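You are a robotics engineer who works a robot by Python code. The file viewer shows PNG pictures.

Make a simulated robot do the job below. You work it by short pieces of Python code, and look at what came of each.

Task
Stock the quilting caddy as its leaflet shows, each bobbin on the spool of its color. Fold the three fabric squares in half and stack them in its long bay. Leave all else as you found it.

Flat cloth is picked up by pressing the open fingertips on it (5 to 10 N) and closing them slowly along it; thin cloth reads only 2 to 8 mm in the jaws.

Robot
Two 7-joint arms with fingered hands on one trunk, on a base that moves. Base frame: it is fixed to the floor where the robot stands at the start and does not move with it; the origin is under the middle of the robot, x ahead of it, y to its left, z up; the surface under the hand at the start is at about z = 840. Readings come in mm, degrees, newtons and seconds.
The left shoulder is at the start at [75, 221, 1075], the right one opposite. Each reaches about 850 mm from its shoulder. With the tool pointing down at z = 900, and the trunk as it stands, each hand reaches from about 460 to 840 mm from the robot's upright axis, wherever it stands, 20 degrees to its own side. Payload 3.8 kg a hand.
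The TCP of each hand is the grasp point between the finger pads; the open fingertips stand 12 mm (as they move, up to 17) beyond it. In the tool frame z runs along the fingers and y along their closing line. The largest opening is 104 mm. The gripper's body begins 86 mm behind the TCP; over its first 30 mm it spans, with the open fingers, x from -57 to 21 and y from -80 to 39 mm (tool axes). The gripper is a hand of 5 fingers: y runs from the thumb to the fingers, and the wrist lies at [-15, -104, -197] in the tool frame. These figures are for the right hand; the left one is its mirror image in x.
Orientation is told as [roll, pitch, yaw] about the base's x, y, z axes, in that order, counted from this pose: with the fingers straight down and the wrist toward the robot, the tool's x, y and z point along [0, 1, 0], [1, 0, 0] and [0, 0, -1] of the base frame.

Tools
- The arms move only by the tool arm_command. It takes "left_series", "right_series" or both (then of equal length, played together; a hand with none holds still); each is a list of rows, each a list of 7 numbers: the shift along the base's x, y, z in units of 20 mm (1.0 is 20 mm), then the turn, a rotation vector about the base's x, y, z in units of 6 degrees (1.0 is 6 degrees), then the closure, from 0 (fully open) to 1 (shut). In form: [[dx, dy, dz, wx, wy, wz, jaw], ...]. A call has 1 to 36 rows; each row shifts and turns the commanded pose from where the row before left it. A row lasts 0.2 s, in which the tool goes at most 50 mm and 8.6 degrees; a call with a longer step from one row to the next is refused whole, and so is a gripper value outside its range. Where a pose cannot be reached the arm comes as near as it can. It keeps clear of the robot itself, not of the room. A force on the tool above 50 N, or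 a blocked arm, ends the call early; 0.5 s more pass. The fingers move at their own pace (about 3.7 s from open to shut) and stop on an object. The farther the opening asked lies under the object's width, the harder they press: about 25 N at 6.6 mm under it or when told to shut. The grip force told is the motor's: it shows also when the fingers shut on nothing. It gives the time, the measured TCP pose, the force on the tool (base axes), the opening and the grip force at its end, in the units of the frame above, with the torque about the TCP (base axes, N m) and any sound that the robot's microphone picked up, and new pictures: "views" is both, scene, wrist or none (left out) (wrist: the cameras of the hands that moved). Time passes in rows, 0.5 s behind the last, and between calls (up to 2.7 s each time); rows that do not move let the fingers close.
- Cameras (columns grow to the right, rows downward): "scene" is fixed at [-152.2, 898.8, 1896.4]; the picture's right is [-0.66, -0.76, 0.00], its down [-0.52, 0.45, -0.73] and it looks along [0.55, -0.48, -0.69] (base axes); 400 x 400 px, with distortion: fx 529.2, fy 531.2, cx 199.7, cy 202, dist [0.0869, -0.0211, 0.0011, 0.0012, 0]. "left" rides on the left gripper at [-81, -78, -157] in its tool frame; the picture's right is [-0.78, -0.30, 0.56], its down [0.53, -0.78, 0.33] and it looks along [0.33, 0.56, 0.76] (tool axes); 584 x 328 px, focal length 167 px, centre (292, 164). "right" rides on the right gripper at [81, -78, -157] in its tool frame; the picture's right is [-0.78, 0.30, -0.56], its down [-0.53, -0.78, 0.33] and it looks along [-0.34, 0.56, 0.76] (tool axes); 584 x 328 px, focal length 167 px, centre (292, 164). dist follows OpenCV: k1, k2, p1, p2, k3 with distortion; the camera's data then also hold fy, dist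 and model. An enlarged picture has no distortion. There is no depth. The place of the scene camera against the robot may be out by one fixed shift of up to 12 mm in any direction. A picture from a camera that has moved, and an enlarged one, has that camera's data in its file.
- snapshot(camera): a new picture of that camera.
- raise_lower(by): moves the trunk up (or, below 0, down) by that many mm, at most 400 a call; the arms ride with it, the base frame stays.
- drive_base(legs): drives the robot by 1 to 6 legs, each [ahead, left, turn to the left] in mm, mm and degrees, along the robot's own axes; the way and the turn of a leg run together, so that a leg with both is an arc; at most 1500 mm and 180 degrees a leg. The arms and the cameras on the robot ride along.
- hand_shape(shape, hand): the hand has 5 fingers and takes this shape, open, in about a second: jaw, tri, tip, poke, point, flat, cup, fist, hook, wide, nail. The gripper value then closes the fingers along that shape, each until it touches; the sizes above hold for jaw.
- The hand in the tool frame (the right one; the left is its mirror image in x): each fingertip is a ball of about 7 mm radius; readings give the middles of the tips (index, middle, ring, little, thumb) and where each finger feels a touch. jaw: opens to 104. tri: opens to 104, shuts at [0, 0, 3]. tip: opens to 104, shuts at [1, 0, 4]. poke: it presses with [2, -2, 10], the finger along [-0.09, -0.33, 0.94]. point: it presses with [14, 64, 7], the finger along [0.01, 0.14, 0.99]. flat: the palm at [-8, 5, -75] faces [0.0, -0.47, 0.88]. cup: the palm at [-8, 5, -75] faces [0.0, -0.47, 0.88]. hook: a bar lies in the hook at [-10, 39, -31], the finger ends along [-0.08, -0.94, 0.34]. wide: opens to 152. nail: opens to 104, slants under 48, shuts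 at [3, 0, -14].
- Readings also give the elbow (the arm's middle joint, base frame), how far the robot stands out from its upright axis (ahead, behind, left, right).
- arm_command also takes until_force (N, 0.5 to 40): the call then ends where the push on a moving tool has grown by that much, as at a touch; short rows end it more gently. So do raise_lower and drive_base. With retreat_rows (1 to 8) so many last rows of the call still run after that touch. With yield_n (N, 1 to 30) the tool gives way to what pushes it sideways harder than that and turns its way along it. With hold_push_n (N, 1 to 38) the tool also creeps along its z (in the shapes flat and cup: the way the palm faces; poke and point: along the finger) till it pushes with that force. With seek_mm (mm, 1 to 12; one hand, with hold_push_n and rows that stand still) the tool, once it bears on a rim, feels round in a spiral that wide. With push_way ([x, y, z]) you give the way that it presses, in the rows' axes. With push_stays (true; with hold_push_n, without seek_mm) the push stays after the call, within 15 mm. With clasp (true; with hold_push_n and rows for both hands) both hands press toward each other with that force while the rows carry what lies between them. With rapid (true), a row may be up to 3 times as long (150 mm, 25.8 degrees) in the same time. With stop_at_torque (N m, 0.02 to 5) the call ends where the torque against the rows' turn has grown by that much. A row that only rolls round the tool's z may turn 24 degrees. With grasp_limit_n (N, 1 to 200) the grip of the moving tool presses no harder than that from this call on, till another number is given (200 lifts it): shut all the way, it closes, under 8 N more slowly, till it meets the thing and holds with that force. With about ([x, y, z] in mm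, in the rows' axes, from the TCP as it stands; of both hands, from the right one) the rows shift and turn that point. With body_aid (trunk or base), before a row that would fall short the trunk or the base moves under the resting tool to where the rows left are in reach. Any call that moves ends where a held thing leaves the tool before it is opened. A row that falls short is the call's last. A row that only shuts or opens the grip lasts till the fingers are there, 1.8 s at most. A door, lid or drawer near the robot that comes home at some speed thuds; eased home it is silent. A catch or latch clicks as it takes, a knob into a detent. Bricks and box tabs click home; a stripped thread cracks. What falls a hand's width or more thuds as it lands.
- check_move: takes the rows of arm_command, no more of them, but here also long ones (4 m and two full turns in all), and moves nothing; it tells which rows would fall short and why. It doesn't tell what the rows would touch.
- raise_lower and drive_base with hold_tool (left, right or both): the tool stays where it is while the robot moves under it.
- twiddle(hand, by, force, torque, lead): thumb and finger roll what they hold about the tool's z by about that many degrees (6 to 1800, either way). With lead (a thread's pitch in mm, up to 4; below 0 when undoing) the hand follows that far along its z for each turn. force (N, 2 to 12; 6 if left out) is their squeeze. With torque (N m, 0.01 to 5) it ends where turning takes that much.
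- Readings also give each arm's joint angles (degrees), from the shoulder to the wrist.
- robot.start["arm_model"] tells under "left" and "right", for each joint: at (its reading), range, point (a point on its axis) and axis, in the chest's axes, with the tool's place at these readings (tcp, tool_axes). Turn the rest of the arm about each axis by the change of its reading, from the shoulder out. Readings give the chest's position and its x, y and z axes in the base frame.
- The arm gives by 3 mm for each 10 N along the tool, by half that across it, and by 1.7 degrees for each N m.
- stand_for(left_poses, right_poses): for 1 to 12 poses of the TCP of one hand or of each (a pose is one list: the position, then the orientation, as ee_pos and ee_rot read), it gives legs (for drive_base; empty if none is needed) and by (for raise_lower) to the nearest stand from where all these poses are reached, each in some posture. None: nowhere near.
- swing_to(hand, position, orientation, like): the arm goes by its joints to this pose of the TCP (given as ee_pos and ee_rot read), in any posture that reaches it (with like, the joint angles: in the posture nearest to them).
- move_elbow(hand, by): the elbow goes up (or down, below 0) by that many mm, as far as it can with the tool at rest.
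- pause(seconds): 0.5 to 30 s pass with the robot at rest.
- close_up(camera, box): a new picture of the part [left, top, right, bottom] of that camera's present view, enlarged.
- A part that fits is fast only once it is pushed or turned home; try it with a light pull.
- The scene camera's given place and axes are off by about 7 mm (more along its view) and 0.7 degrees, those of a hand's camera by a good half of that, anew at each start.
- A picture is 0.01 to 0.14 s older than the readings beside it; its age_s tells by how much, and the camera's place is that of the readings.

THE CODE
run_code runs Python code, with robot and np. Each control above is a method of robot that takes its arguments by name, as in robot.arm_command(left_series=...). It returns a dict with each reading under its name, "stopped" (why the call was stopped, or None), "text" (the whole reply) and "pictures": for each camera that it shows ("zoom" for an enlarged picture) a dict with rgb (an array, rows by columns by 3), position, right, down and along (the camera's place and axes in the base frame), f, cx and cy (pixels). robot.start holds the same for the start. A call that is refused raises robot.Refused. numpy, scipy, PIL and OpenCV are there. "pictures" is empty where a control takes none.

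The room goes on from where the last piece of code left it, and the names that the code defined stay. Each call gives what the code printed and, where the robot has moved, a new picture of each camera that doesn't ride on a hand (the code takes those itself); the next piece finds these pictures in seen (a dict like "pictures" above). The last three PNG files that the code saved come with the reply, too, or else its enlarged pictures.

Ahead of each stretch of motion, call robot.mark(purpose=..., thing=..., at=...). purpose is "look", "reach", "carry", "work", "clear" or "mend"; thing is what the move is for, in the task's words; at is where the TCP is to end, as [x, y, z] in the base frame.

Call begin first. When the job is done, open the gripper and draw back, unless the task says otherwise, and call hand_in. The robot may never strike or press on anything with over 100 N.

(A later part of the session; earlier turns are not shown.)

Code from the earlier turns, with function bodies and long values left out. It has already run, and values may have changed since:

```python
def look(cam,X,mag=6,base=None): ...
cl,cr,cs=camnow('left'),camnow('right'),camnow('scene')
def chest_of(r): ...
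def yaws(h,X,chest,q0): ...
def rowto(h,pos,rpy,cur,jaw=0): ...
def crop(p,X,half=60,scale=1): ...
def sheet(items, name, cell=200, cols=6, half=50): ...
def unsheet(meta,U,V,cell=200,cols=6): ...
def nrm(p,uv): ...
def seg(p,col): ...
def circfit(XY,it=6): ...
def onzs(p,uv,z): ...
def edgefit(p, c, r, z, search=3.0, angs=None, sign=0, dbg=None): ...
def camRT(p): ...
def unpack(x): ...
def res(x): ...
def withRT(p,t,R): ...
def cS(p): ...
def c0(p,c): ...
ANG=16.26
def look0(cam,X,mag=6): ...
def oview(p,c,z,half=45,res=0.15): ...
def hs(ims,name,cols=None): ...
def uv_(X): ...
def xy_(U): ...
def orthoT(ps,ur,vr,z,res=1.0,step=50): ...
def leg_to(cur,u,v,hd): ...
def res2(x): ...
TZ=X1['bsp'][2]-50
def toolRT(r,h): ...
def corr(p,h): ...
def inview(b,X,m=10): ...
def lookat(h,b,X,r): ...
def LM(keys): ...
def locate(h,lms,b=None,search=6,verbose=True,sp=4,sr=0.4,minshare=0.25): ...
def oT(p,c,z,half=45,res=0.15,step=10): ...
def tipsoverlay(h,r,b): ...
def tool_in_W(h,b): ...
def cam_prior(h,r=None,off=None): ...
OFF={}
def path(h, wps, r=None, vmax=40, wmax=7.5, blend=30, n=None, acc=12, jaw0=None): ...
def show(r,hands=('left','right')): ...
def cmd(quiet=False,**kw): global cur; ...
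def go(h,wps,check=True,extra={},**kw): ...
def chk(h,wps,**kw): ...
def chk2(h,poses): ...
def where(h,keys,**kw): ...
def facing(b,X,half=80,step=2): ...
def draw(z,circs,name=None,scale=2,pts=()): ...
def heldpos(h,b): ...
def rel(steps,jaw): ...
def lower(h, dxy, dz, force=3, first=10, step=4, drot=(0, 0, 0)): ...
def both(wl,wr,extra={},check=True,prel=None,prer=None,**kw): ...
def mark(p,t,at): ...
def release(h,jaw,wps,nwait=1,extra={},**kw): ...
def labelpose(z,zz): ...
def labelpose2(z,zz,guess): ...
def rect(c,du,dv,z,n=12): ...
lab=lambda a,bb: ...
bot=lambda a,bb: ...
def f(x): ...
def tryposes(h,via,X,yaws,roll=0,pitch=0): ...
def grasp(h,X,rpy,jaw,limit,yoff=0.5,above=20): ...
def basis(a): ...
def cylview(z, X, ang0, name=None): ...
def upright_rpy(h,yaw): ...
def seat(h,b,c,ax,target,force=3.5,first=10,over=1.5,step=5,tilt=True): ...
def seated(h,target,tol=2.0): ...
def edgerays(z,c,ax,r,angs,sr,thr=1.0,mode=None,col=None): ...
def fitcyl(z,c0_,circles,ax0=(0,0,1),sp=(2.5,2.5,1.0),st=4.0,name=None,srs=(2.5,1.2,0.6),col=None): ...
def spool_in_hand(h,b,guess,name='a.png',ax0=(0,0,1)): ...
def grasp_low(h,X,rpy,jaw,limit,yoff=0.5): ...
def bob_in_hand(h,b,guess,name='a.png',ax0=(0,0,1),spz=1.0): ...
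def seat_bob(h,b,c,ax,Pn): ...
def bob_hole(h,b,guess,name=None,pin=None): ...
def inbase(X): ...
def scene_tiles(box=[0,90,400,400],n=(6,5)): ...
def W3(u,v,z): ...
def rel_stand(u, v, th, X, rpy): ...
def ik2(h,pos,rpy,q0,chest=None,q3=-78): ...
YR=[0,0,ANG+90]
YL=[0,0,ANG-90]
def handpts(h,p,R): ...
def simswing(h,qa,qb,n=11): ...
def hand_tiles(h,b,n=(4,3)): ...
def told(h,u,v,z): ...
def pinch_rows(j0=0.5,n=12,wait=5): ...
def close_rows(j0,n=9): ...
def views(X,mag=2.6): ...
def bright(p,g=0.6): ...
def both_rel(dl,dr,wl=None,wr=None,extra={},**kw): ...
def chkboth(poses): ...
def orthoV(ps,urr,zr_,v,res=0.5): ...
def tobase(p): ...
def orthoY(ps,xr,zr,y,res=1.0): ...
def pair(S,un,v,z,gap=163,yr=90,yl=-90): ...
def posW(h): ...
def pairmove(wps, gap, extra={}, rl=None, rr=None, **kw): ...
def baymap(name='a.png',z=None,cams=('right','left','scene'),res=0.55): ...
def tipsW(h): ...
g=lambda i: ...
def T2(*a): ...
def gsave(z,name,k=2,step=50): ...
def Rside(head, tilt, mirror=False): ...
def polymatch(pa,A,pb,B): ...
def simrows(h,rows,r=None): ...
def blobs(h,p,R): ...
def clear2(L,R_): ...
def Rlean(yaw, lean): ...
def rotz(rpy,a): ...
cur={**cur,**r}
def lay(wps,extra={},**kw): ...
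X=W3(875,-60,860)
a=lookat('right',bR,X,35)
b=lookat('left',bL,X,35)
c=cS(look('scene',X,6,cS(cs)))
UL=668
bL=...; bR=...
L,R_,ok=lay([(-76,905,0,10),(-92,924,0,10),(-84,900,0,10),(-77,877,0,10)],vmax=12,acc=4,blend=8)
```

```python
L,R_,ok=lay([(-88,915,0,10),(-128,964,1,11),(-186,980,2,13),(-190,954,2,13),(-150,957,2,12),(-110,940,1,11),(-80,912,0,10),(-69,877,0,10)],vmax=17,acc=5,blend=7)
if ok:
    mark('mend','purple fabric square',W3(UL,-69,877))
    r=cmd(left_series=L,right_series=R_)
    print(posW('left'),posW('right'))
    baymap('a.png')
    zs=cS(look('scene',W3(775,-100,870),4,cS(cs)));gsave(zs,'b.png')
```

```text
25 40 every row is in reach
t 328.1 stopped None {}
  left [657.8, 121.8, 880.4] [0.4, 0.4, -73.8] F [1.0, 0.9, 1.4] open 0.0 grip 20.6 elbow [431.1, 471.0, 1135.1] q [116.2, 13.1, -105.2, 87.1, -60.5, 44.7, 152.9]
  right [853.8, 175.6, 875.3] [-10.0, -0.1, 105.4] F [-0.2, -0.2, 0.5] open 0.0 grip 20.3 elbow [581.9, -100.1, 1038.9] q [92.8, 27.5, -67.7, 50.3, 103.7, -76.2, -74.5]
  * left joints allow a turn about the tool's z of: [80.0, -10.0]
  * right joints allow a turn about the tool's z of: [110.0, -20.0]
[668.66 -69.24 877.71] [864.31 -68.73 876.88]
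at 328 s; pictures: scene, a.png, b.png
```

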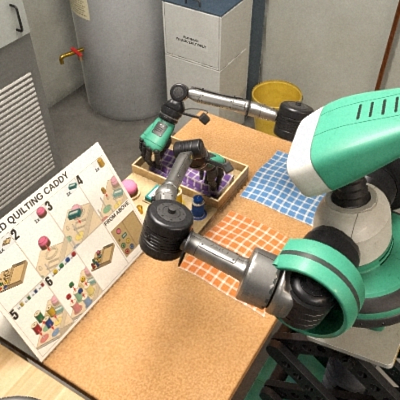

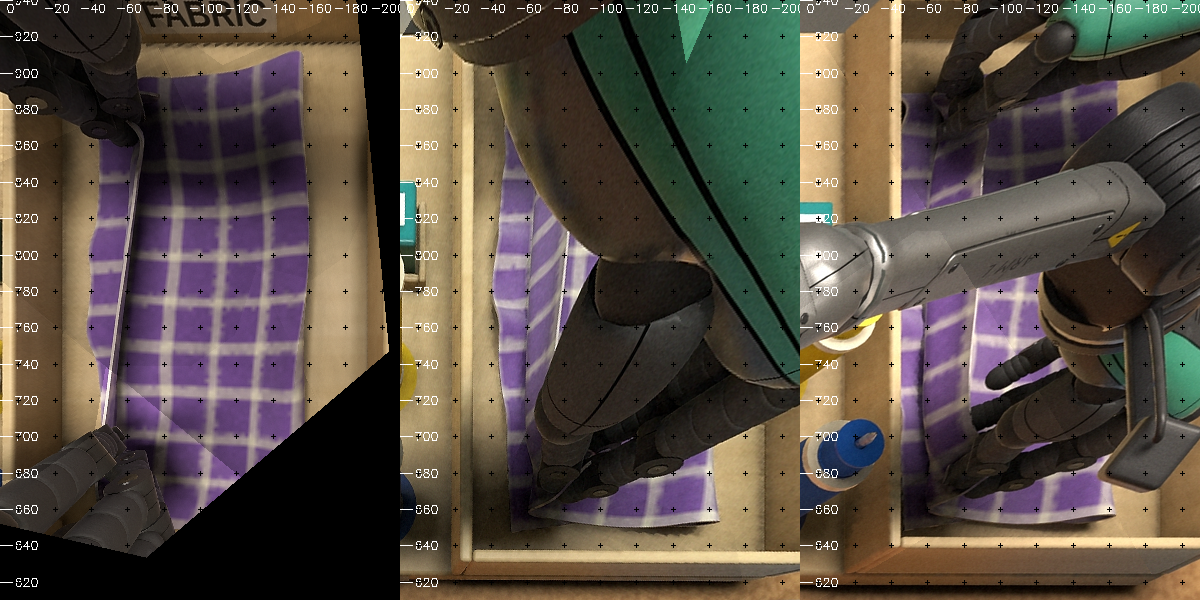

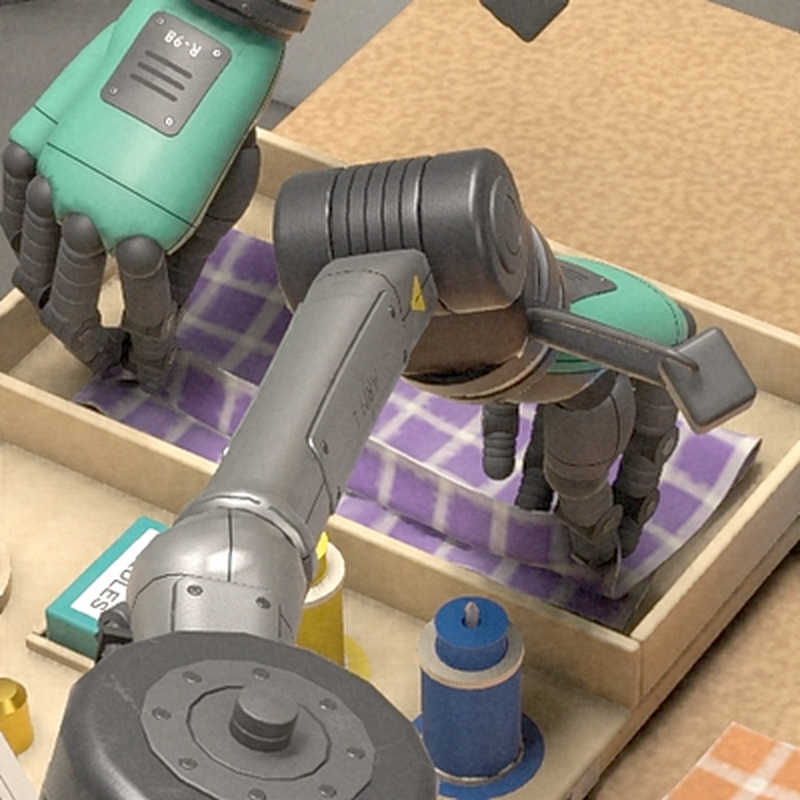

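```python
mark('clear','purple fabric square',W3(UL,-55,960))
st=[xy_([0,5,0])]
steps=[(0,1,0),(0,1,0),(0,1,2),(0,2,5),(0,2,9),(0,1,14),(0,0,18),(0,0,16),(0,0,10),(0,0,4)]
L=rel(st,1.0)+rel([xy_(s) for s in steps],0.72);R_=[list(x) for x in L]
t=robot.check_move(left_series=L,right_series=R_)['text'];print(t[:200])
r=cmd(left_series=L,right_series=R_)
print(posW('left'),posW('right'))
baymap('a.png')
zs=cS(look('scene',W3(775,-100,870),4,cS(cs)));gsave(zs,'b.png')
```

```text
every row is in reach
left fingertips at the last pose, as now bent (base frame): [[650.0, 127.0, 953.0], [666.0, 137.0, 953.0], [680.0, 142.0, 958.0], [695.0, 145.0, 970.0], [653.0, 137.0, 955.0]]
ri
t 330.7 stopped None {}
  left [653.9, 134.7, 957.4] [0.4, 0.4, -73.7] F [0.2, 0.6, 0.2] open 30.6 grip 0.1 elbow [417.0, 480.9, 1166.9] q [122.3, 15.9, -100.2, 87.3, -56.1, 52.6, 153.4]
  right [850.1, 188.3, 952.9] [-10.0, -0.2, 105.1] F [0.0, -0.2, 0.2] open 29.4 grip 0.1 elbow [585.8, -86.0, 1073.0] q [99.7, 24.8, -65.0, 48.2, 102.6, -82.4, -69.6]
  * left joints allow a turn about the tool's z of: [80.0, -40.0]
  * right joints allow a turn about the tool's z of: [110.0, -10.0]
[668.53 -55.76 954.71] [864.31 -55.5  954.48]
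at 331 s; pictures: scene, a.png, b.png
```

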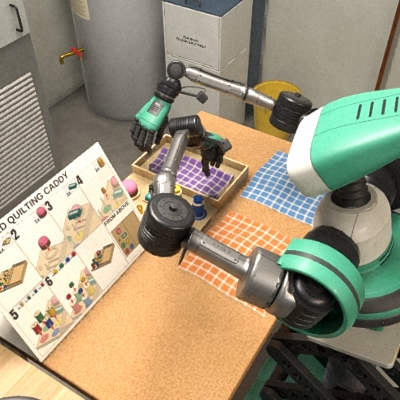

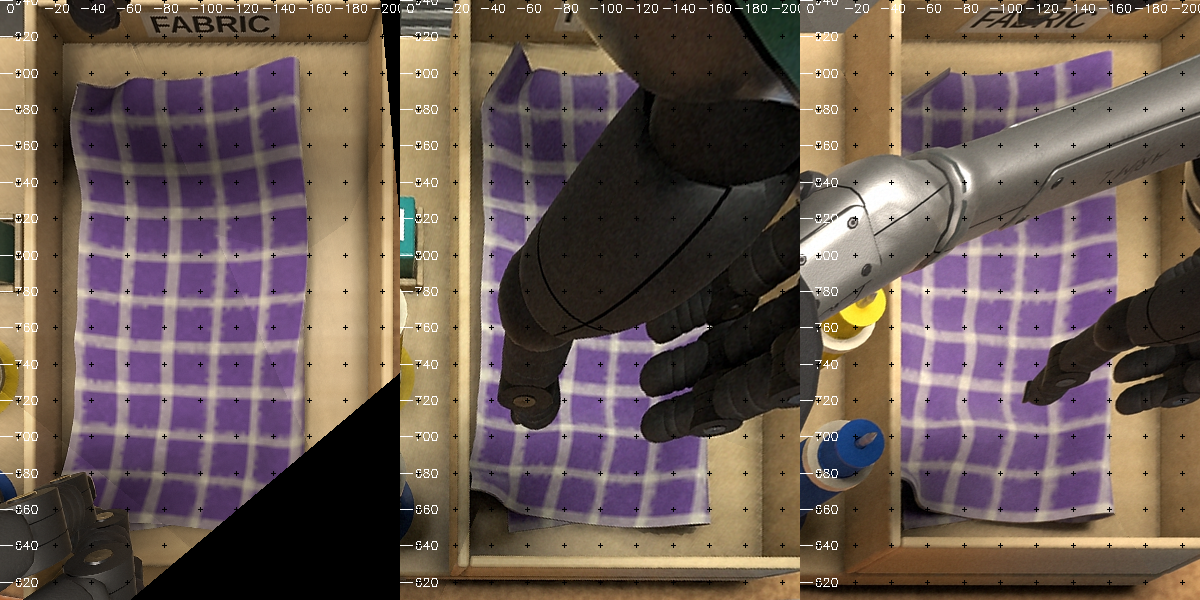

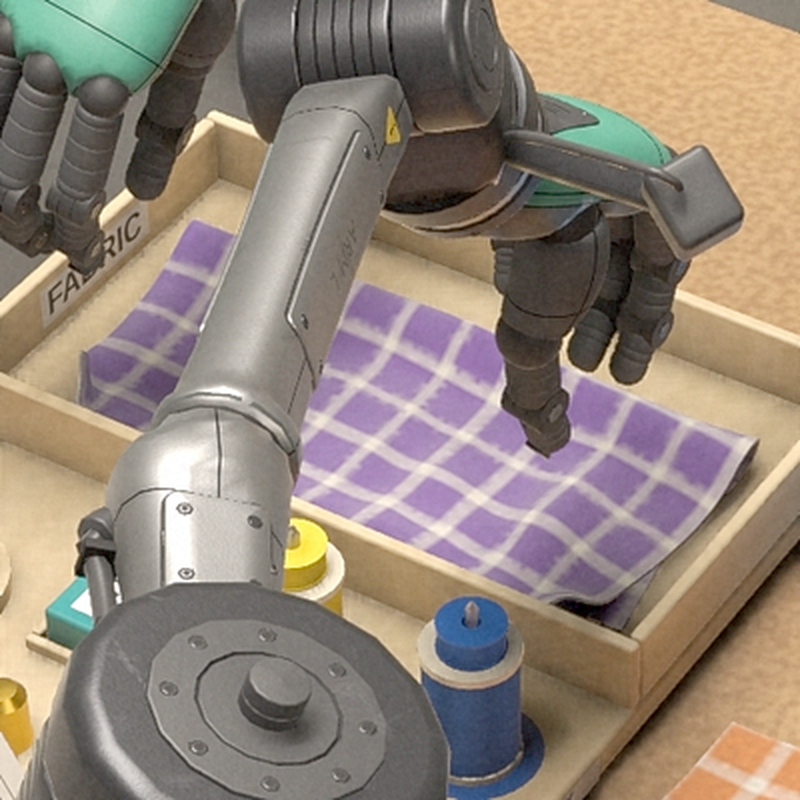

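```python
T_=scene_tiles([170,130,350,330],(4,4))
im=orthoT(T_,(330,640),(-390,250),TZ+3,0.55,25);hs([im],'a.png')
def pr(S,pl,prr,z,yl=-90,yr=90): return (*rel_stand(*S,W3(*pl,z),[0,0,ANG+yl]),*rel_stand(*S,W3(*prr,z),[0,0,ANG+yr]))
for S in((90,72,0),(70,72,0),(50,72,0)):
    print(S,'orange');chkboth([pr(S,(450,20),(655,-30),960),pr(S,(380,90),(585,87),900,-93,87),pr(S,(380,90),(585,87),851,-93,87),pr(S,(400,60),(605,50),1020,-93,87)])
    print(S,'blue');chkboth([pr(S,(450,-120),(655,-120),960),pr(S,(380,-235),(585,-227),900),pr(S,(380,-235),(585,-227),851),pr(S,(400,-200),(605,-200),1020)])
```

```text
(90, 72, 0) orange
every row is in reach

(90, 72, 0) blue
left hand would fall short: row 3 (row 3: joint 2, 7 at its end (1 is at the shoulder); short by 22.0 mm and 0.0 degrees; the last pose is in reach with the trunk moved by -100.0 mm; with body_aid the robot looks for a place from which the rows are in reach)

(70, 72, 0) orange
every row is in reach

(70, 72, 0) blue
every row is in reach

(50, 72, 0) orange
every row is in reach

(50, 72, 0) blue
every row is in reach
at 331 s; pictures: scene, a.png
```

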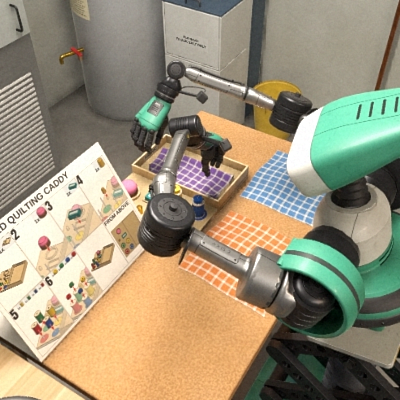

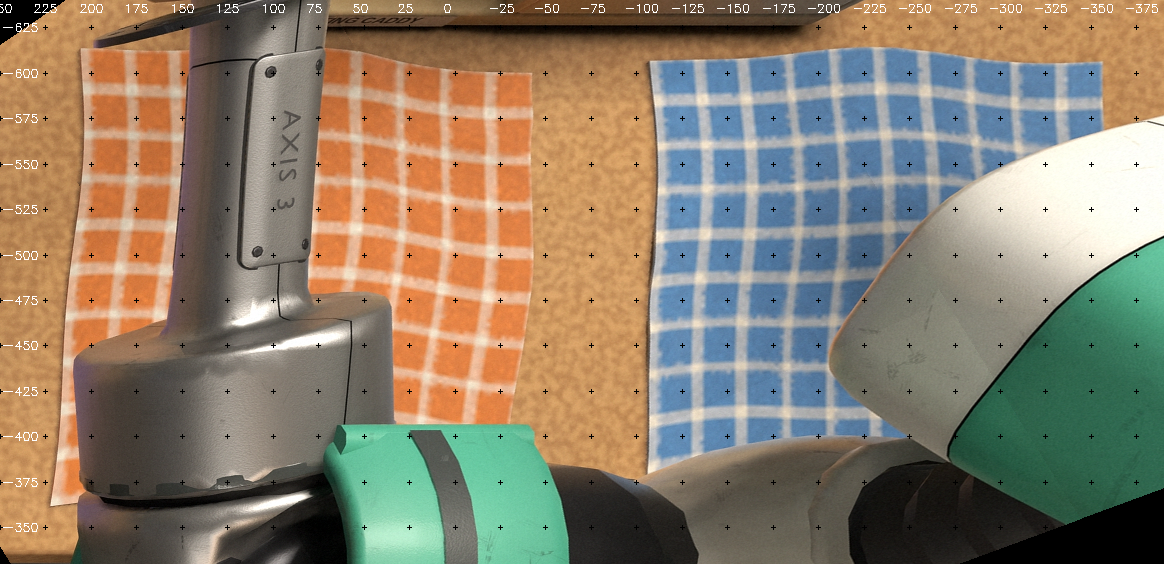

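```python
mark('reach','orange fabric square',W3(381,90,880))
r=robot.drive_base(legs=[leg_to(cur,62,72,ANG)]);cur={**cur,**r};show(r)
print(uv_(np.array(cur['robot x, y, heading'][:2])),posW('left'),posW('right'))
OL=[0,0,ANG-93.6];OR_=[0,0,ANG+86.4]
wl=[(told('left',440,20,945),OL,0.5),(told('left',381,90,895),OL,0.33),(told('left',381,90,875),OL,0.33)]
wr=[(told('right',625,-35,960),Rlean(88,4),0.6),(told('right',583,70,915),OR_,0.36),(told('right',582,87,875),OR_,0.33)]
n=max(len(path('left',wl,vmax=25,acc=7)),len(path('right',wr,vmax=25,acc=7)))
L=path('left',wl,n=n,vmax=25,acc=7);R_=path('right',wr,n=n,vmax=25,acc=7)
print(n,clear2(L,R_));print(robot.check_move(left_series=L,right_series=R_)['text'][:300])
print([uv_(p+OFF['right']).round() for p,R in simrows('right',R_)])
```

```text
t 332.4 stopped None {}
  left [535.1, 98.7, 959.1] [0.4, 0.0, -73.8] F [-0.2, 0.4, 0.4] open 30.6 grip 0.1 elbow [300.0, 448.0, 1166.1] q [122.2, 16.1, -100.0, 87.4, -55.9, 52.3, 153.2]
  right [731.4, 152.4, 954.8] [-10.1, -0.2, 105.0] F [0.1, -0.3, 0.3] open 29.4 grip 0.1 elbow [467.9, -122.1, 1073.0] q [99.7, 24.9, -65.0, 48.3, 102.7, -82.4, -69.6]
[64.47 71.4 ] [544.4  -57.06 956.41] [740.31 -56.73 956.38]
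15 [(45, 197), (46, 196), (48, 193), (52, 189), (59, 183), (65, 178), (71, 175), (73, 175), (72, 179), (71, 183), (72, 186), (73, 191), (74, 196), (75, 201), (73, 201), (73, 201)]
every row is in reach
left fingertips at the last pose, as now bent (base frame): [[337.0, 172.0, 873.0], [354.0, 176.0, 873.0], [370.0, 180.0, 877.0], [385.0, 181.0, 889.0], [333.0, 216.0, 874.0]]
right fingertips at the last pose, as now bent (base frame): [[529.0, 267.0, 868.0], [546.0, 270.0, 86
[array([740., -57., 956.]), array([737., -56., 956.]), array([727., -54., 957.]), array([710., -51., 957.]), array([687., -47., 958.]), array([662., -42., 959.]), array([640., -36., 959.]), array([623., -23., 954.]), array([612.,  -4., 947.]), array([604.,  18., 937.]), array([595.,  39., 928.]), array([588.,  59., 917.]), array([584.,  73., 902.]), array([582.,  82., 888.]), array([582.,  86., 878.]), array([582.,  87., 875.])]
at 332 s; pictures: scene
```

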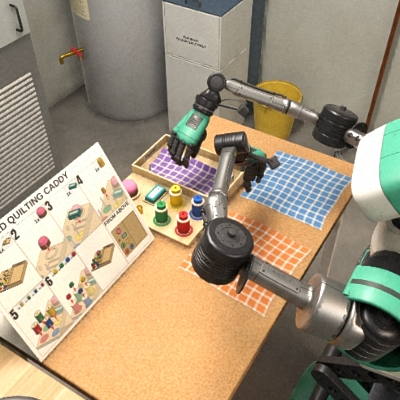

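```python
wl=[(told('left',440,20,945),OL,0.5),(told('left',383,90,895),OL,0.33),(told('left',383,90,868),OL,0.33)]
wr=[(told('right',618,-38,962),Rlean(88,4),0.6),(told('right',575,70,915),OR_,0.36),(told('right',575,87,868),OR_,0.33)]
n=16
L=path('left',wl,n=n,vmax=25,acc=7);R_=path('right',wr,n=n,vmax=25,acc=7)
t=robot.check_move(left_series=L,right_series=R_)['text'];print(t[:100])
if t.startswith('every'):
    r=cmd(left_series=L,right_series=R_)
    print(posW('left'),posW('right'))
    def tipview(name,ur,vr,z,cams=('right','left'),res=0.4):
        ims=[]
        for c_ in cams:
            T_=hand_tiles(c_,cam_prior(c_));ims.append(orthoT(T_,ur,vr,z,res,20))
        hs(ims,name)
    tipview('a.png',(340,630),(-50,230),TZ+3,res=0.47)
    print(tipsW('left'),tipsW('right'))
```

```text
every row is in reach
left fingertips at the last pose, as now bent (base frame): [[339.0, 173.0, 86
t 336.0 stopped None {}
  left [340.6, 195.4, 870.2] [-0.1, -0.1, -77.2] F [0.1, 0.6, 0.4] open 67.5 grip 0.1 elbow [172.9, 579.0, 1141.0] q [124.9, 52.5, -113.2, 137.5, -74.1, 40.7, 162.4]
  right [533.7, 245.1, 865.3] [0.1, 0.0, 102.9] F [0.2, -0.2, 0.2] open 69.9 grip 0.0 elbow [456.1, -158.0, 1011.9] q [86.4, 31.8, -71.4, 93.3, 94.5, -67.8, -30.5]
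  * left joints allow a turn about the tool's z of: [250.0, 0.0]
  * right joints allow a turn about the tool's z of: [200.0, -130.0]
[384.75  90.23 867.51] [576.47  87.62 866.88]
[[376.03  48.88 863.79]
 [393.13  48.34 863.76]
 [410.18  46.92 866.53]
 [424.4   48.08 879.71]
 [387.46 131.84 864.54]] [[572.67 128.72 863.1 ]
 [590.   128.8  863.17]
 [606.21 128.35 865.44]
 [620.51 125.81 878.91]
 [574.32  45.98 863.38]]
at 336 s; pictures: scene, a.png
```

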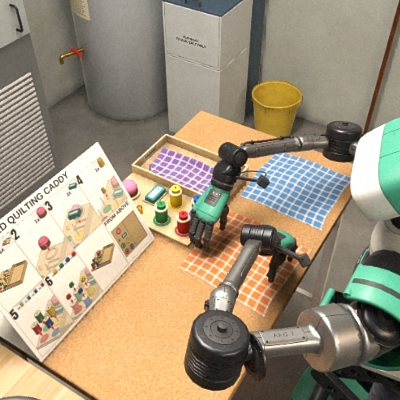

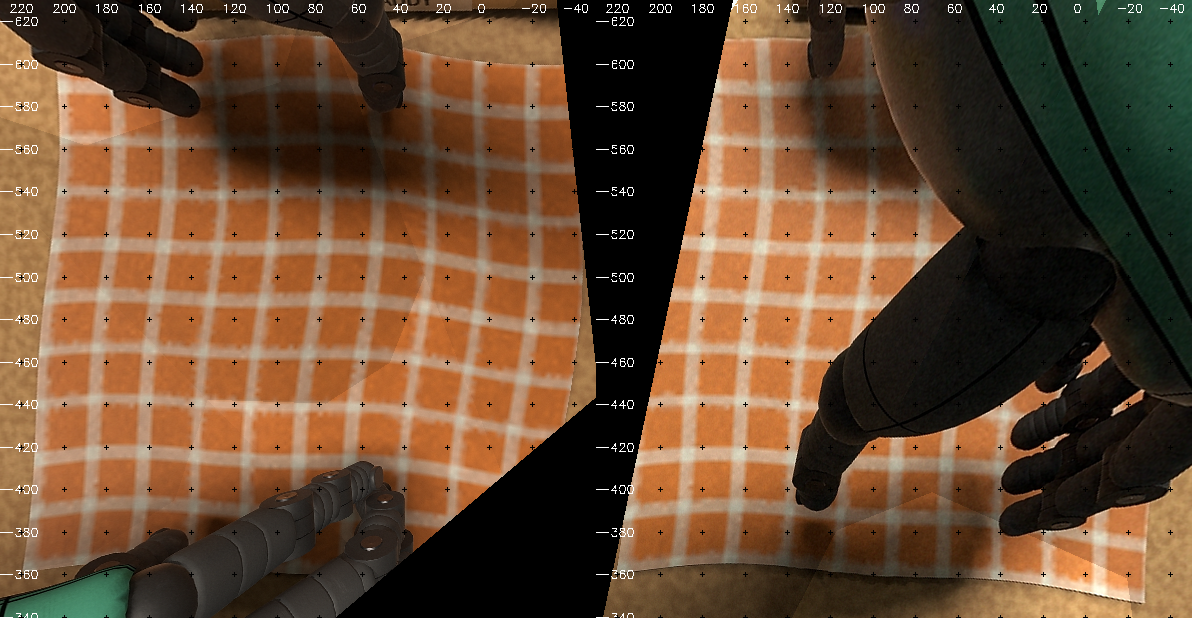

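```python
mark('reach','orange fabric square',W3(384,87.5,851))
dl=xy_([0,-2.7,0]);dr=xy_([-1,-4,0])
L=rel([dl*0.6+[0,0,-6],dl*0.4+[0,0,-5]]+[(0,0,0)]*5,0.33);R_=rel([dr*0.6+[0,0,-6],dr*0.4+[0,0,-4.5]]+[(0,0,0)]*5,0.33)
r=cmd(left_series=L,right_series=R_,hold_push_n=8)
print(posW('left'),posW('right'))
if r['stopped'] is None and min(r['left_ft_force'][2],r['right_ft_force'][2])>5:
    rows=rel([(0,0,0)]*4,1.0)
    r=cmd(left_series=rows,right_series=rows,hold_push_n=8)
    print(tipsW('left'),tipsW('right'))
    tipview('a.png',(340,630),(-50,230),TZ+3,res=0.47)
    zs=cS(look('scene',W3(480,85,850),3.5,cS(cs)));gsave(zs,'b.png')
```

```text
t 337.9 stopped None {}
  left [341.4, 191.7, 852.5] [0.2, -0.5, -77.1] F [0.3, 2.9, 8.9] open 70.2 grip 0.0 elbow [180.0, 577.1, 1135.0] q [122.8, 51.3, -115.2, 137.1, -78.1, 38.0, 163.5]
  right [534.2, 241.2, 849.9] [-0.3, -0.1, 102.9] F [0.3, -1.0, 8.5] open 69.3 grip 0.1 elbow [453.9, -162.0, 1004.1] q [84.6, 32.5, -71.7, 93.7, 93.5, -66.4, -31.6]
  * left_mean force: [0.33, 1.62, 7.17]
  * right_mean force: [0.43, -0.12, 8.12]
  * left joints allow a turn about the tool's z of: [250.0, 0.0]
  * right joints allow a turn about the tool's z of: [200.0, -130.0]
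[384.48  86.46 849.81] [575.86  83.74 851.48]
t 342.4 stopped None {}
  left [341.7, 191.4, 851.8] [-0.1, -0.5, -77.1] F [0.7, 0.3, 8.9] open 15.0 grip 20.1 elbow [181.0, 577.0, 1133.9] q [122.7, 51.2, -115.1, 137.0, -78.0, 38.1, 163.5]
  right [535.1, 242.2, 849.6] [-0.3, -0.5, 102.7] F [3.2, 3.8, 9.8] open 11.4 grip 19.6 elbow [453.2, -161.8, 1002.9] q [84.4, 32.5, -71.6, 93.6, 93.5, -66.1, -31.8]
  * left_mean force: [1.72, 0.02, 8.83]
  * right_mean force: [0.18, 2.99, 9.12]
  * left joints allow a turn about the tool's z of: [250.0, 0.0]
  * right joints allow a turn about the tool's z of: [200.0, -130.0]
[[377.24  73.67 845.73]
 [395.21  72.62 846.8 ]
 [411.14  74.21 848.35]
 [425.04  42.85 860.79]
 [383.13  86.88 849.91]] [[569.34  91.47 847.7 ]
 [588.71  96.86 848.86]
 [604.27  90.97 850.3 ]
 [621.34 121.75 864.75]
 [573.74  80.34 850.83]]
at 344 s; pictures: scene, a.png, b.png
```

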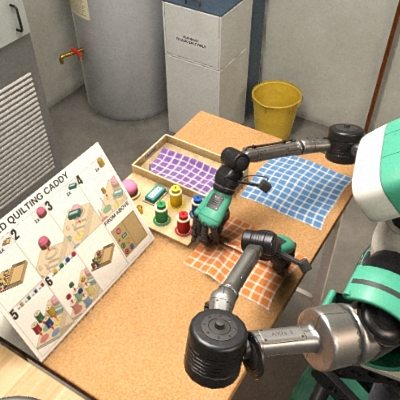

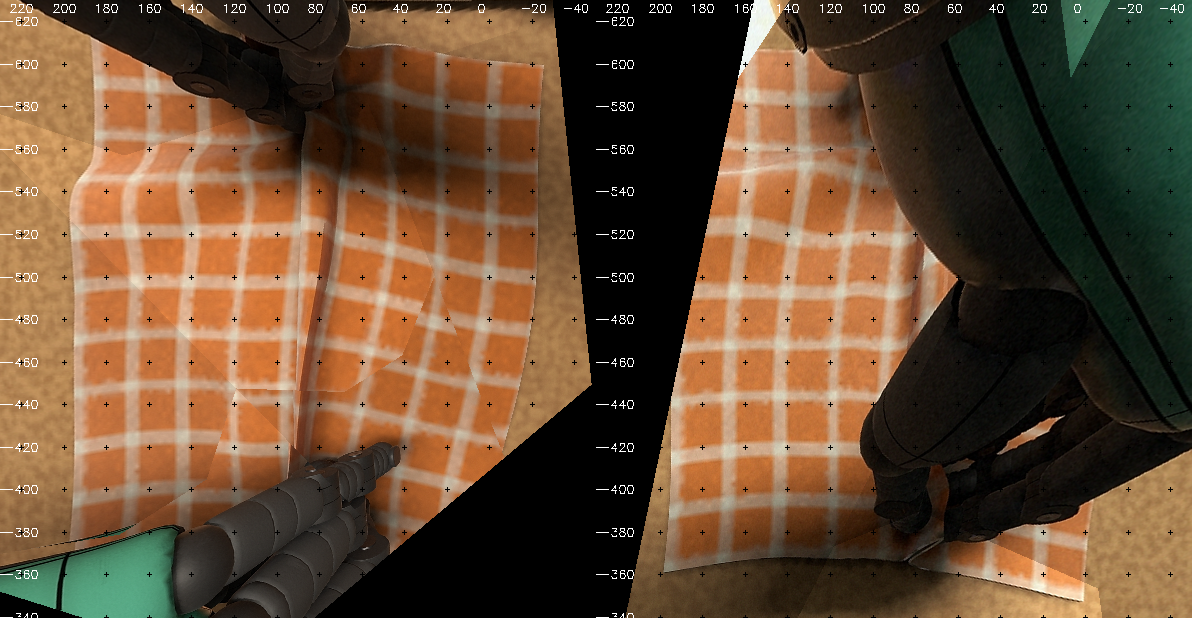

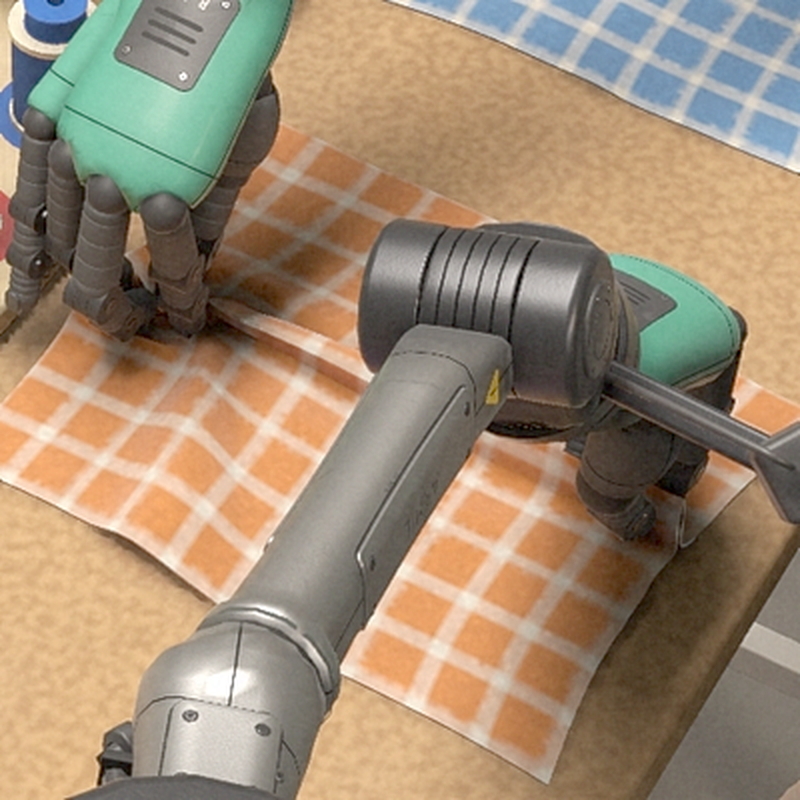

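```python
mark('mend','orange fabric square',W3(384,98,851))
ax=xy_([1,0,0])
rows=[[0,0,2.5/20,0,0,0,0.66]]
for dv,dz,a in((3,2.5,-0.7),(5,0,-0.7),(4,0,-0.6)):
    rows+=rel([np.r_[xy_([0,dv,dz]),ax*a]],0.66)
rows+=rel([(0,0,0)]*3,0.66)
r=cmd(left_series=rows)
print(tipsW('left'))
tipview('a.png',(340,630),(-50,230),TZ+3,res=0.47)
bL=cam_prior('left');gsave(lookat('left',bL,W3(375,85,845),50),'b.png')
```

```text
t 345.8 stopped None {}
  left [336.8, 204.2, 854.1] [0.3, -2.0, -77.2] F [0.2, 0.8, 0.6] open 36.6 grip 0.0 elbow [159.1, 588.0, 1126.1] q [122.1, 56.1, -115.1, 138.6, -76.6, 38.6, 159.1]
  * left_mean force: [0.13, 0.79, 0.95]
  * right_mean force: [-1.02, 0.25, 9.91]
  * left joints allow a turn about the tool's z of: [240.0, 0.0]
[[376.69  75.09 848.25]
 [393.04  73.7  848.25]
 [409.18  72.54 851.45]
 [424.42  70.61 865.57]
 [385.47 125.94 847.09]]
at 346 s; pictures: scene, a.png, b.png
```

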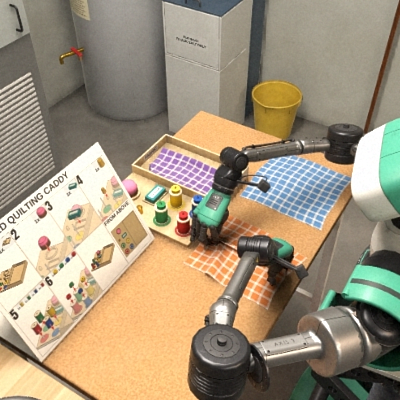

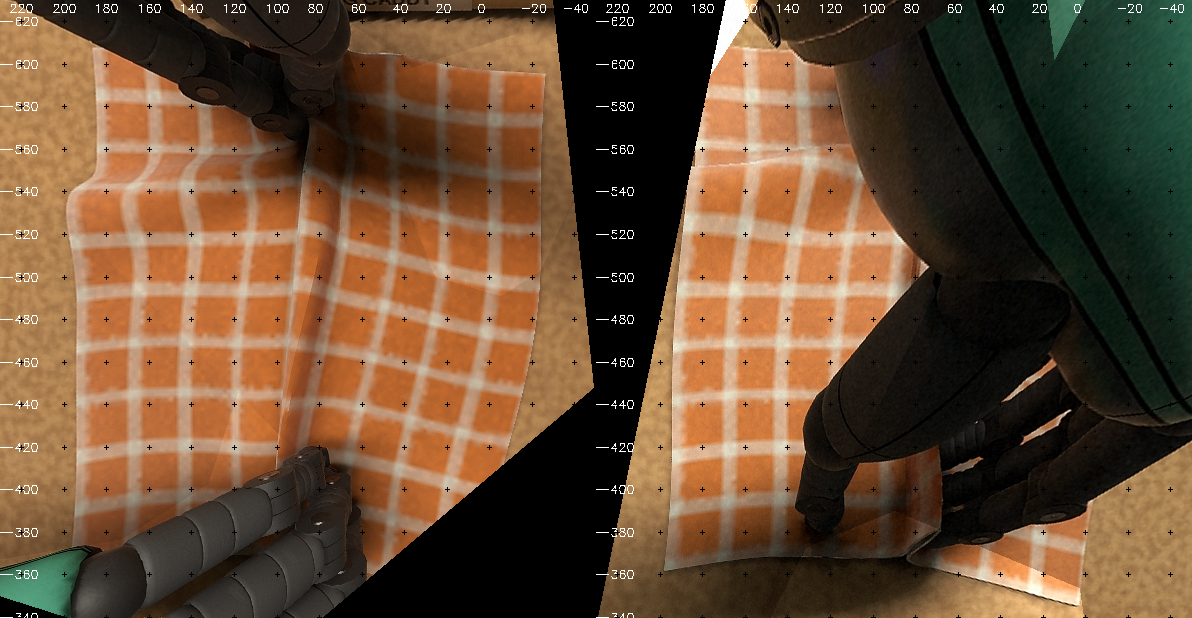

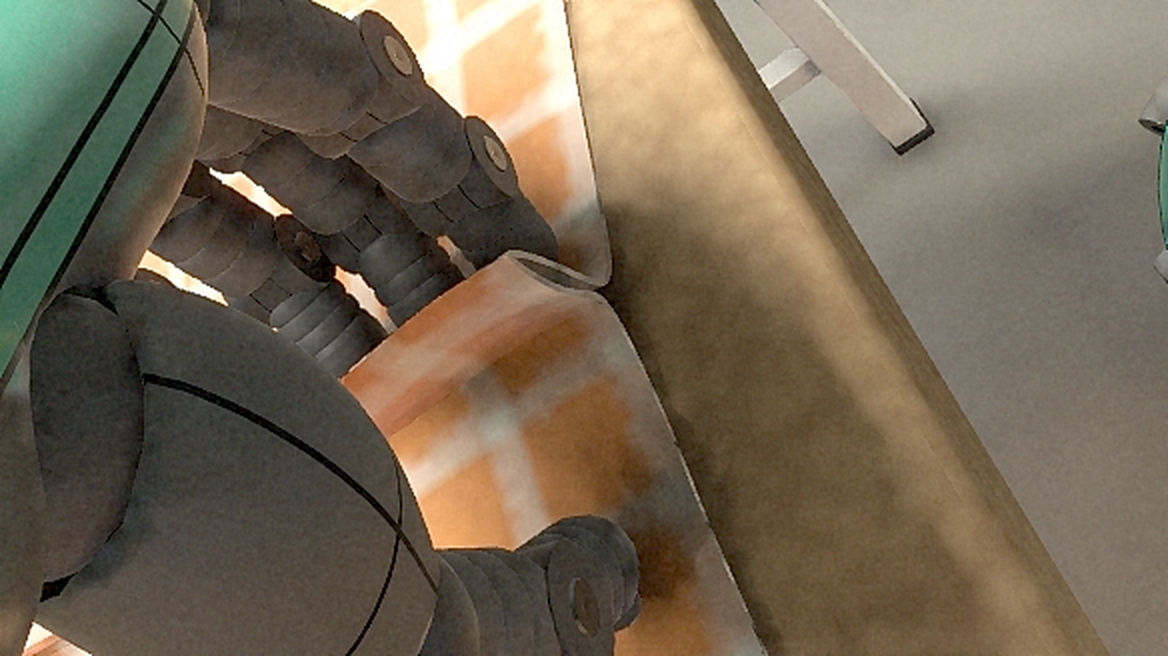

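```python
rows=rel([(0,0,-1)]+[(0,0,0)]*3,0.66)
r=cmd(left_series=rows,hold_push_n=8)
rows=rel([xy_([0,-2.6,0])]*6+[(0,0,0)]*4,1.0)
r=cmd(left_series=rows,hold_push_n=8)
print(tipsW('left'),tipsW('right'))
tipview('a.png',(340,630),(-50,230),TZ+3,res=0.47)
bL=cam_prior('left');gsave(lookat('left',bL,W3(375,85,845),50),'b.png')
bR=cam_prior('right');gsave(lookat('right',bR,W3(560,85,845),50),'c.png')
```

```text
t 347.1 stopped None {}
  left [336.9, 205.3, 853.1] [0.5, -1.6, -77.1] F [-1.5, 5.2, 8.7] open 32.4 grip 2.3 elbow [159.9, 587.9, 1125.9] q [122.1, 55.9, -115.2, 138.5, -77.2, 38.8, 159.6]
  * left_mean force: [-0.74, 2.74, 9.03]
  * left_touch: [-, -, -, -, [-4.0, -28.1, 12.1]]
  * right_mean force: [-0.37, 0.08, 9.53]
  * left joints allow a turn about the tool's z of: [240.0, 0.0]
t 349.9 stopped None {}
  left [340.8, 189.6, 852.7] [0.3, -2.0, -77.1] F [-2.6, 4.1, 7.8] open 5.7 grip 20.3 elbow [177.0, 580.1, 1128.9] q [121.5, 52.2, -114.5, 137.4, -78.4, 37.2, 162.8]
  * left_mean force: [-1.55, 5.26, 8.57]
  * right_mean force: [-0.48, -0.14, 9.54]
  * left joints allow a turn about the tool's z of: [250.0, 0.0]
[[377.34  76.32 846.48]
 [394.14  75.76 847.35]
 [410.24  77.33 850.35]
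 [425.9   75.52 862.07]
 [382.65  90.13 849.21]] [[567.53  85.84 846.26]
 [586.24  93.91 850.36]
 [602.41  84.62 849.69]
 [620.18 120.96 864.07]
 [577.31  82.12 850.49]]
at 350 s; pictures: scene, a.png, b.png, c.png
```

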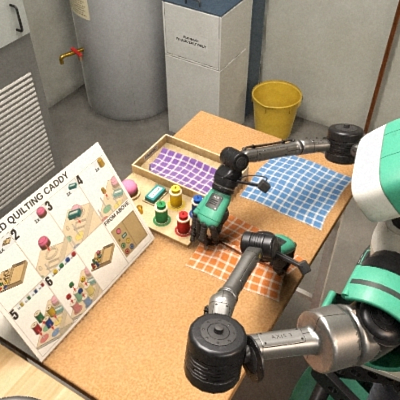

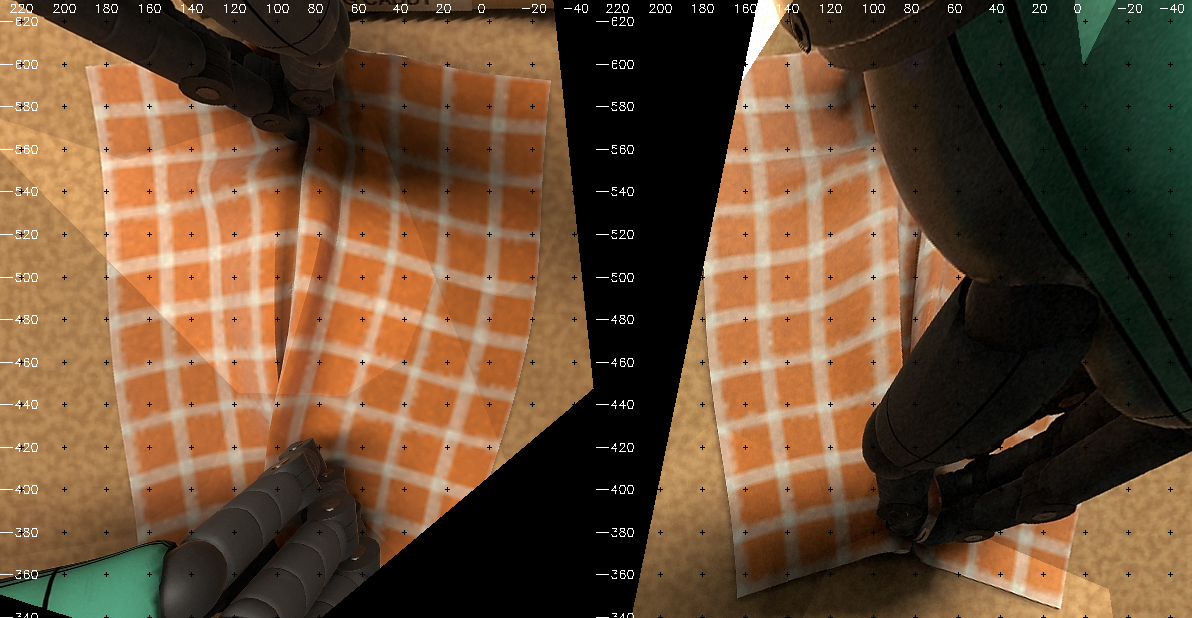

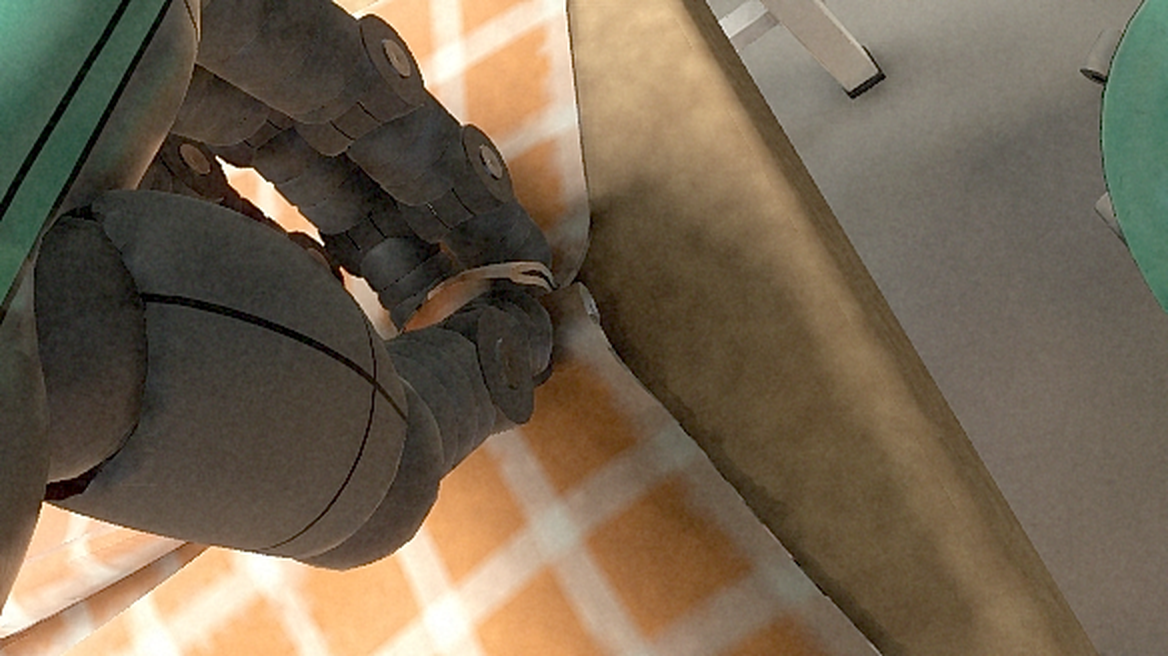

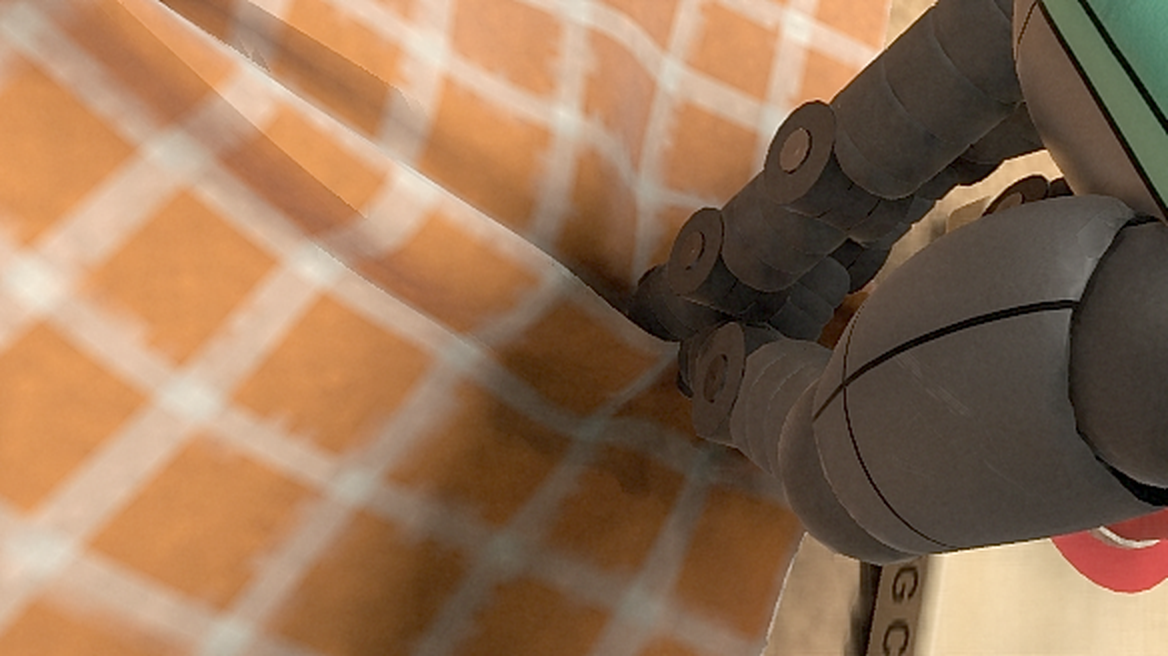

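```python
mark('carry','orange fabric square',W3(384,84,890))
wl=[(told('left',384,84,860),[0,-1,ANG-93.5],1.0),(told('left',384,82,890),[0,0,ANG-92],1.0)]
wr=[(told('right',575,84,861),OR_,1.0),(told('right',573,82,890),[0,0,ANG+88],1.0)]
r=both(wl,wr,vmax=8,acc=1.5,blend=5)
print(tipsW('left'),tipsW('right'))
views(W3(480,85,870),3.5)
```

```text
t 352.9 stopped None {}
  left [343.7, 186.7, 889.6] [-0.4, 0.0, -75.9] F [0.3, 0.6, 0.5] open 1.2 grip 20.2 elbow [178.1, 576.0, 1147.1] q [125.6, 51.1, -109.6, 137.0, -72.6, 42.5, 166.0]
  right [532.7, 237.7, 882.6] [0.4, 0.3, 103.9] F [-0.1, -0.3, 0.1] open 1.2 grip 19.7 elbow [456.9, -159.9, 1016.2] q [87.1, 32.3, -69.5, 93.8, 95.9, -70.7, -30.9]
  * left joints allow a turn about the tool's z of: [260.0, 0.0]
  * right joints allow a turn about the tool's z of: [200.0, -130.0]
[[379.77  70.81 881.55]
 [396.52  74.19 884.23]
 [412.39  77.89 886.92]
 [427.09  75.53 897.62]
 [384.39  83.95 885.62]] [[565.77  82.39 879.53]
 [584.36  90.85 883.36]
 [600.7   81.87 882.58]
 [617.93 118.66 896.48]
 [575.66  78.9  883.68]]
at 356 s; pictures: scene, a.png, b.png
```

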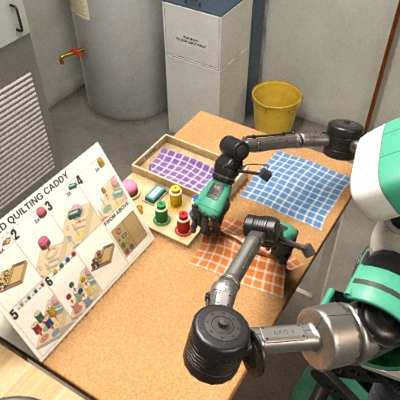

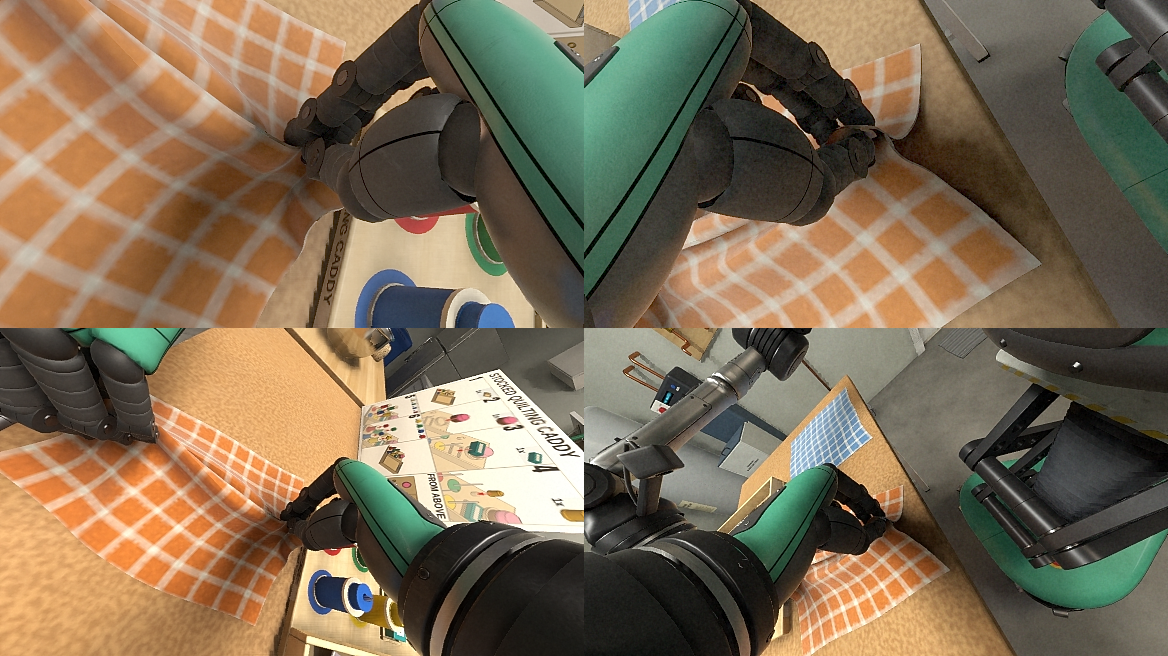

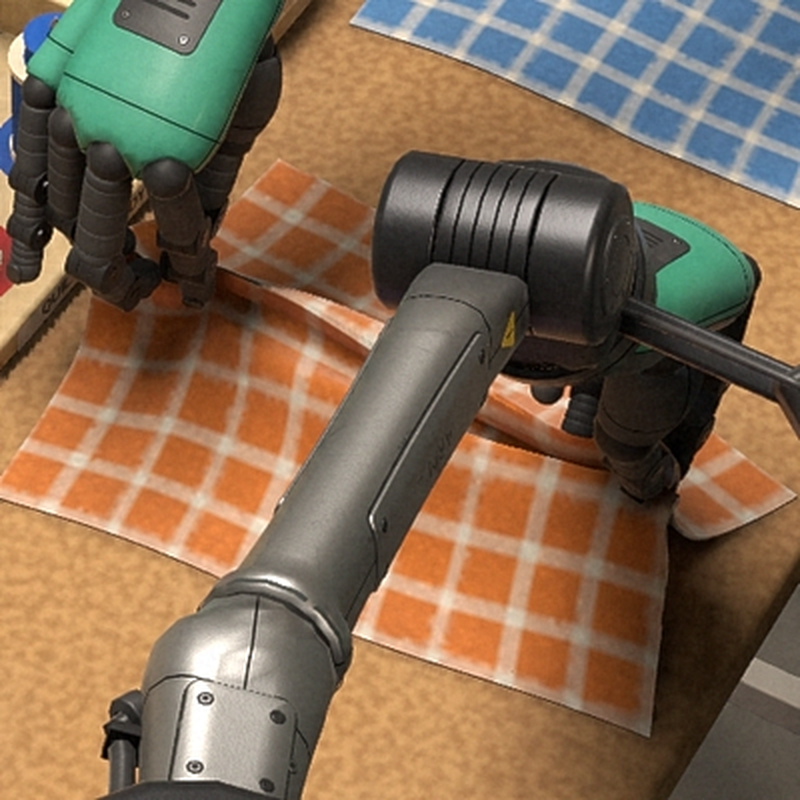

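```python
GAP=188
wl=[(told('left',386,78,985),YL,1.0),(told('left',398,20,1020),YL,1.0),(told('left',440,-60,1022),YL,1.0)]
wr=[(told('right',386+GAP,78,985),YR,1.0),(told('right',398+GAP,20,1020),YR,1.0),(told('right',440+GAP,-60,1022),Rlean(90,3),1.0)]
n=16
L=path('left',wl,n=n,vmax=22,acc=5);R_=path('right',wr,n=n,vmax=22,acc=5)
t=robot.check_move(left_series=L,right_series=R_)['text'];print(clear2(L,R_),t[:300])
print([uv_(p+OFF['right']).round() for p,R in simrows('right',R_)])
```

```text
[(64, 188), (64, 188), (64, 188), (64, 188), (65, 188), (66, 188), (66, 188), (67, 188), (67, 188), (67, 188), (67, 188), (65, 188), (64, 188), (62, 188), (61, 188), (61, 188), (60, 188)] every row is in reach
left fingertips at the last pose, as now bent (base frame): [[433.0, 56.0, 1020.0], [447.0, 64.0, 1022.0], [461.0, 72.0, 1025.0], [476.0, 75.0, 1037.0], [433.0, 69.0, 1024.0]]
right fingertips at the last pose, as now bent (base frame): [[616.0, 118.0, 1016.0], [632.0, 131.0, 1
[array([573.,  81., 884.]), array([573.,  81., 887.]), array([573.,  81., 894.]), array([574.,  80., 907.]), array([574.,  80., 925.]), array([574.,  79., 947.]), array([574.,  77., 968.]), array([576.,  68., 986.]), array([ 579.,   53., 1000.]), array([ 583.,   34., 1010.]), array([ 590.,   15., 1017.]), array([ 599.,   -4., 1021.]), array([ 609.,  -24., 1021.]), array([ 617.,  -40., 1021.]), array([ 623.,  -51., 1022.]), array([ 627.,  -58., 1022.]), array([ 628.,  -60., 1022.])]
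at 360 s; pictures: scene
```

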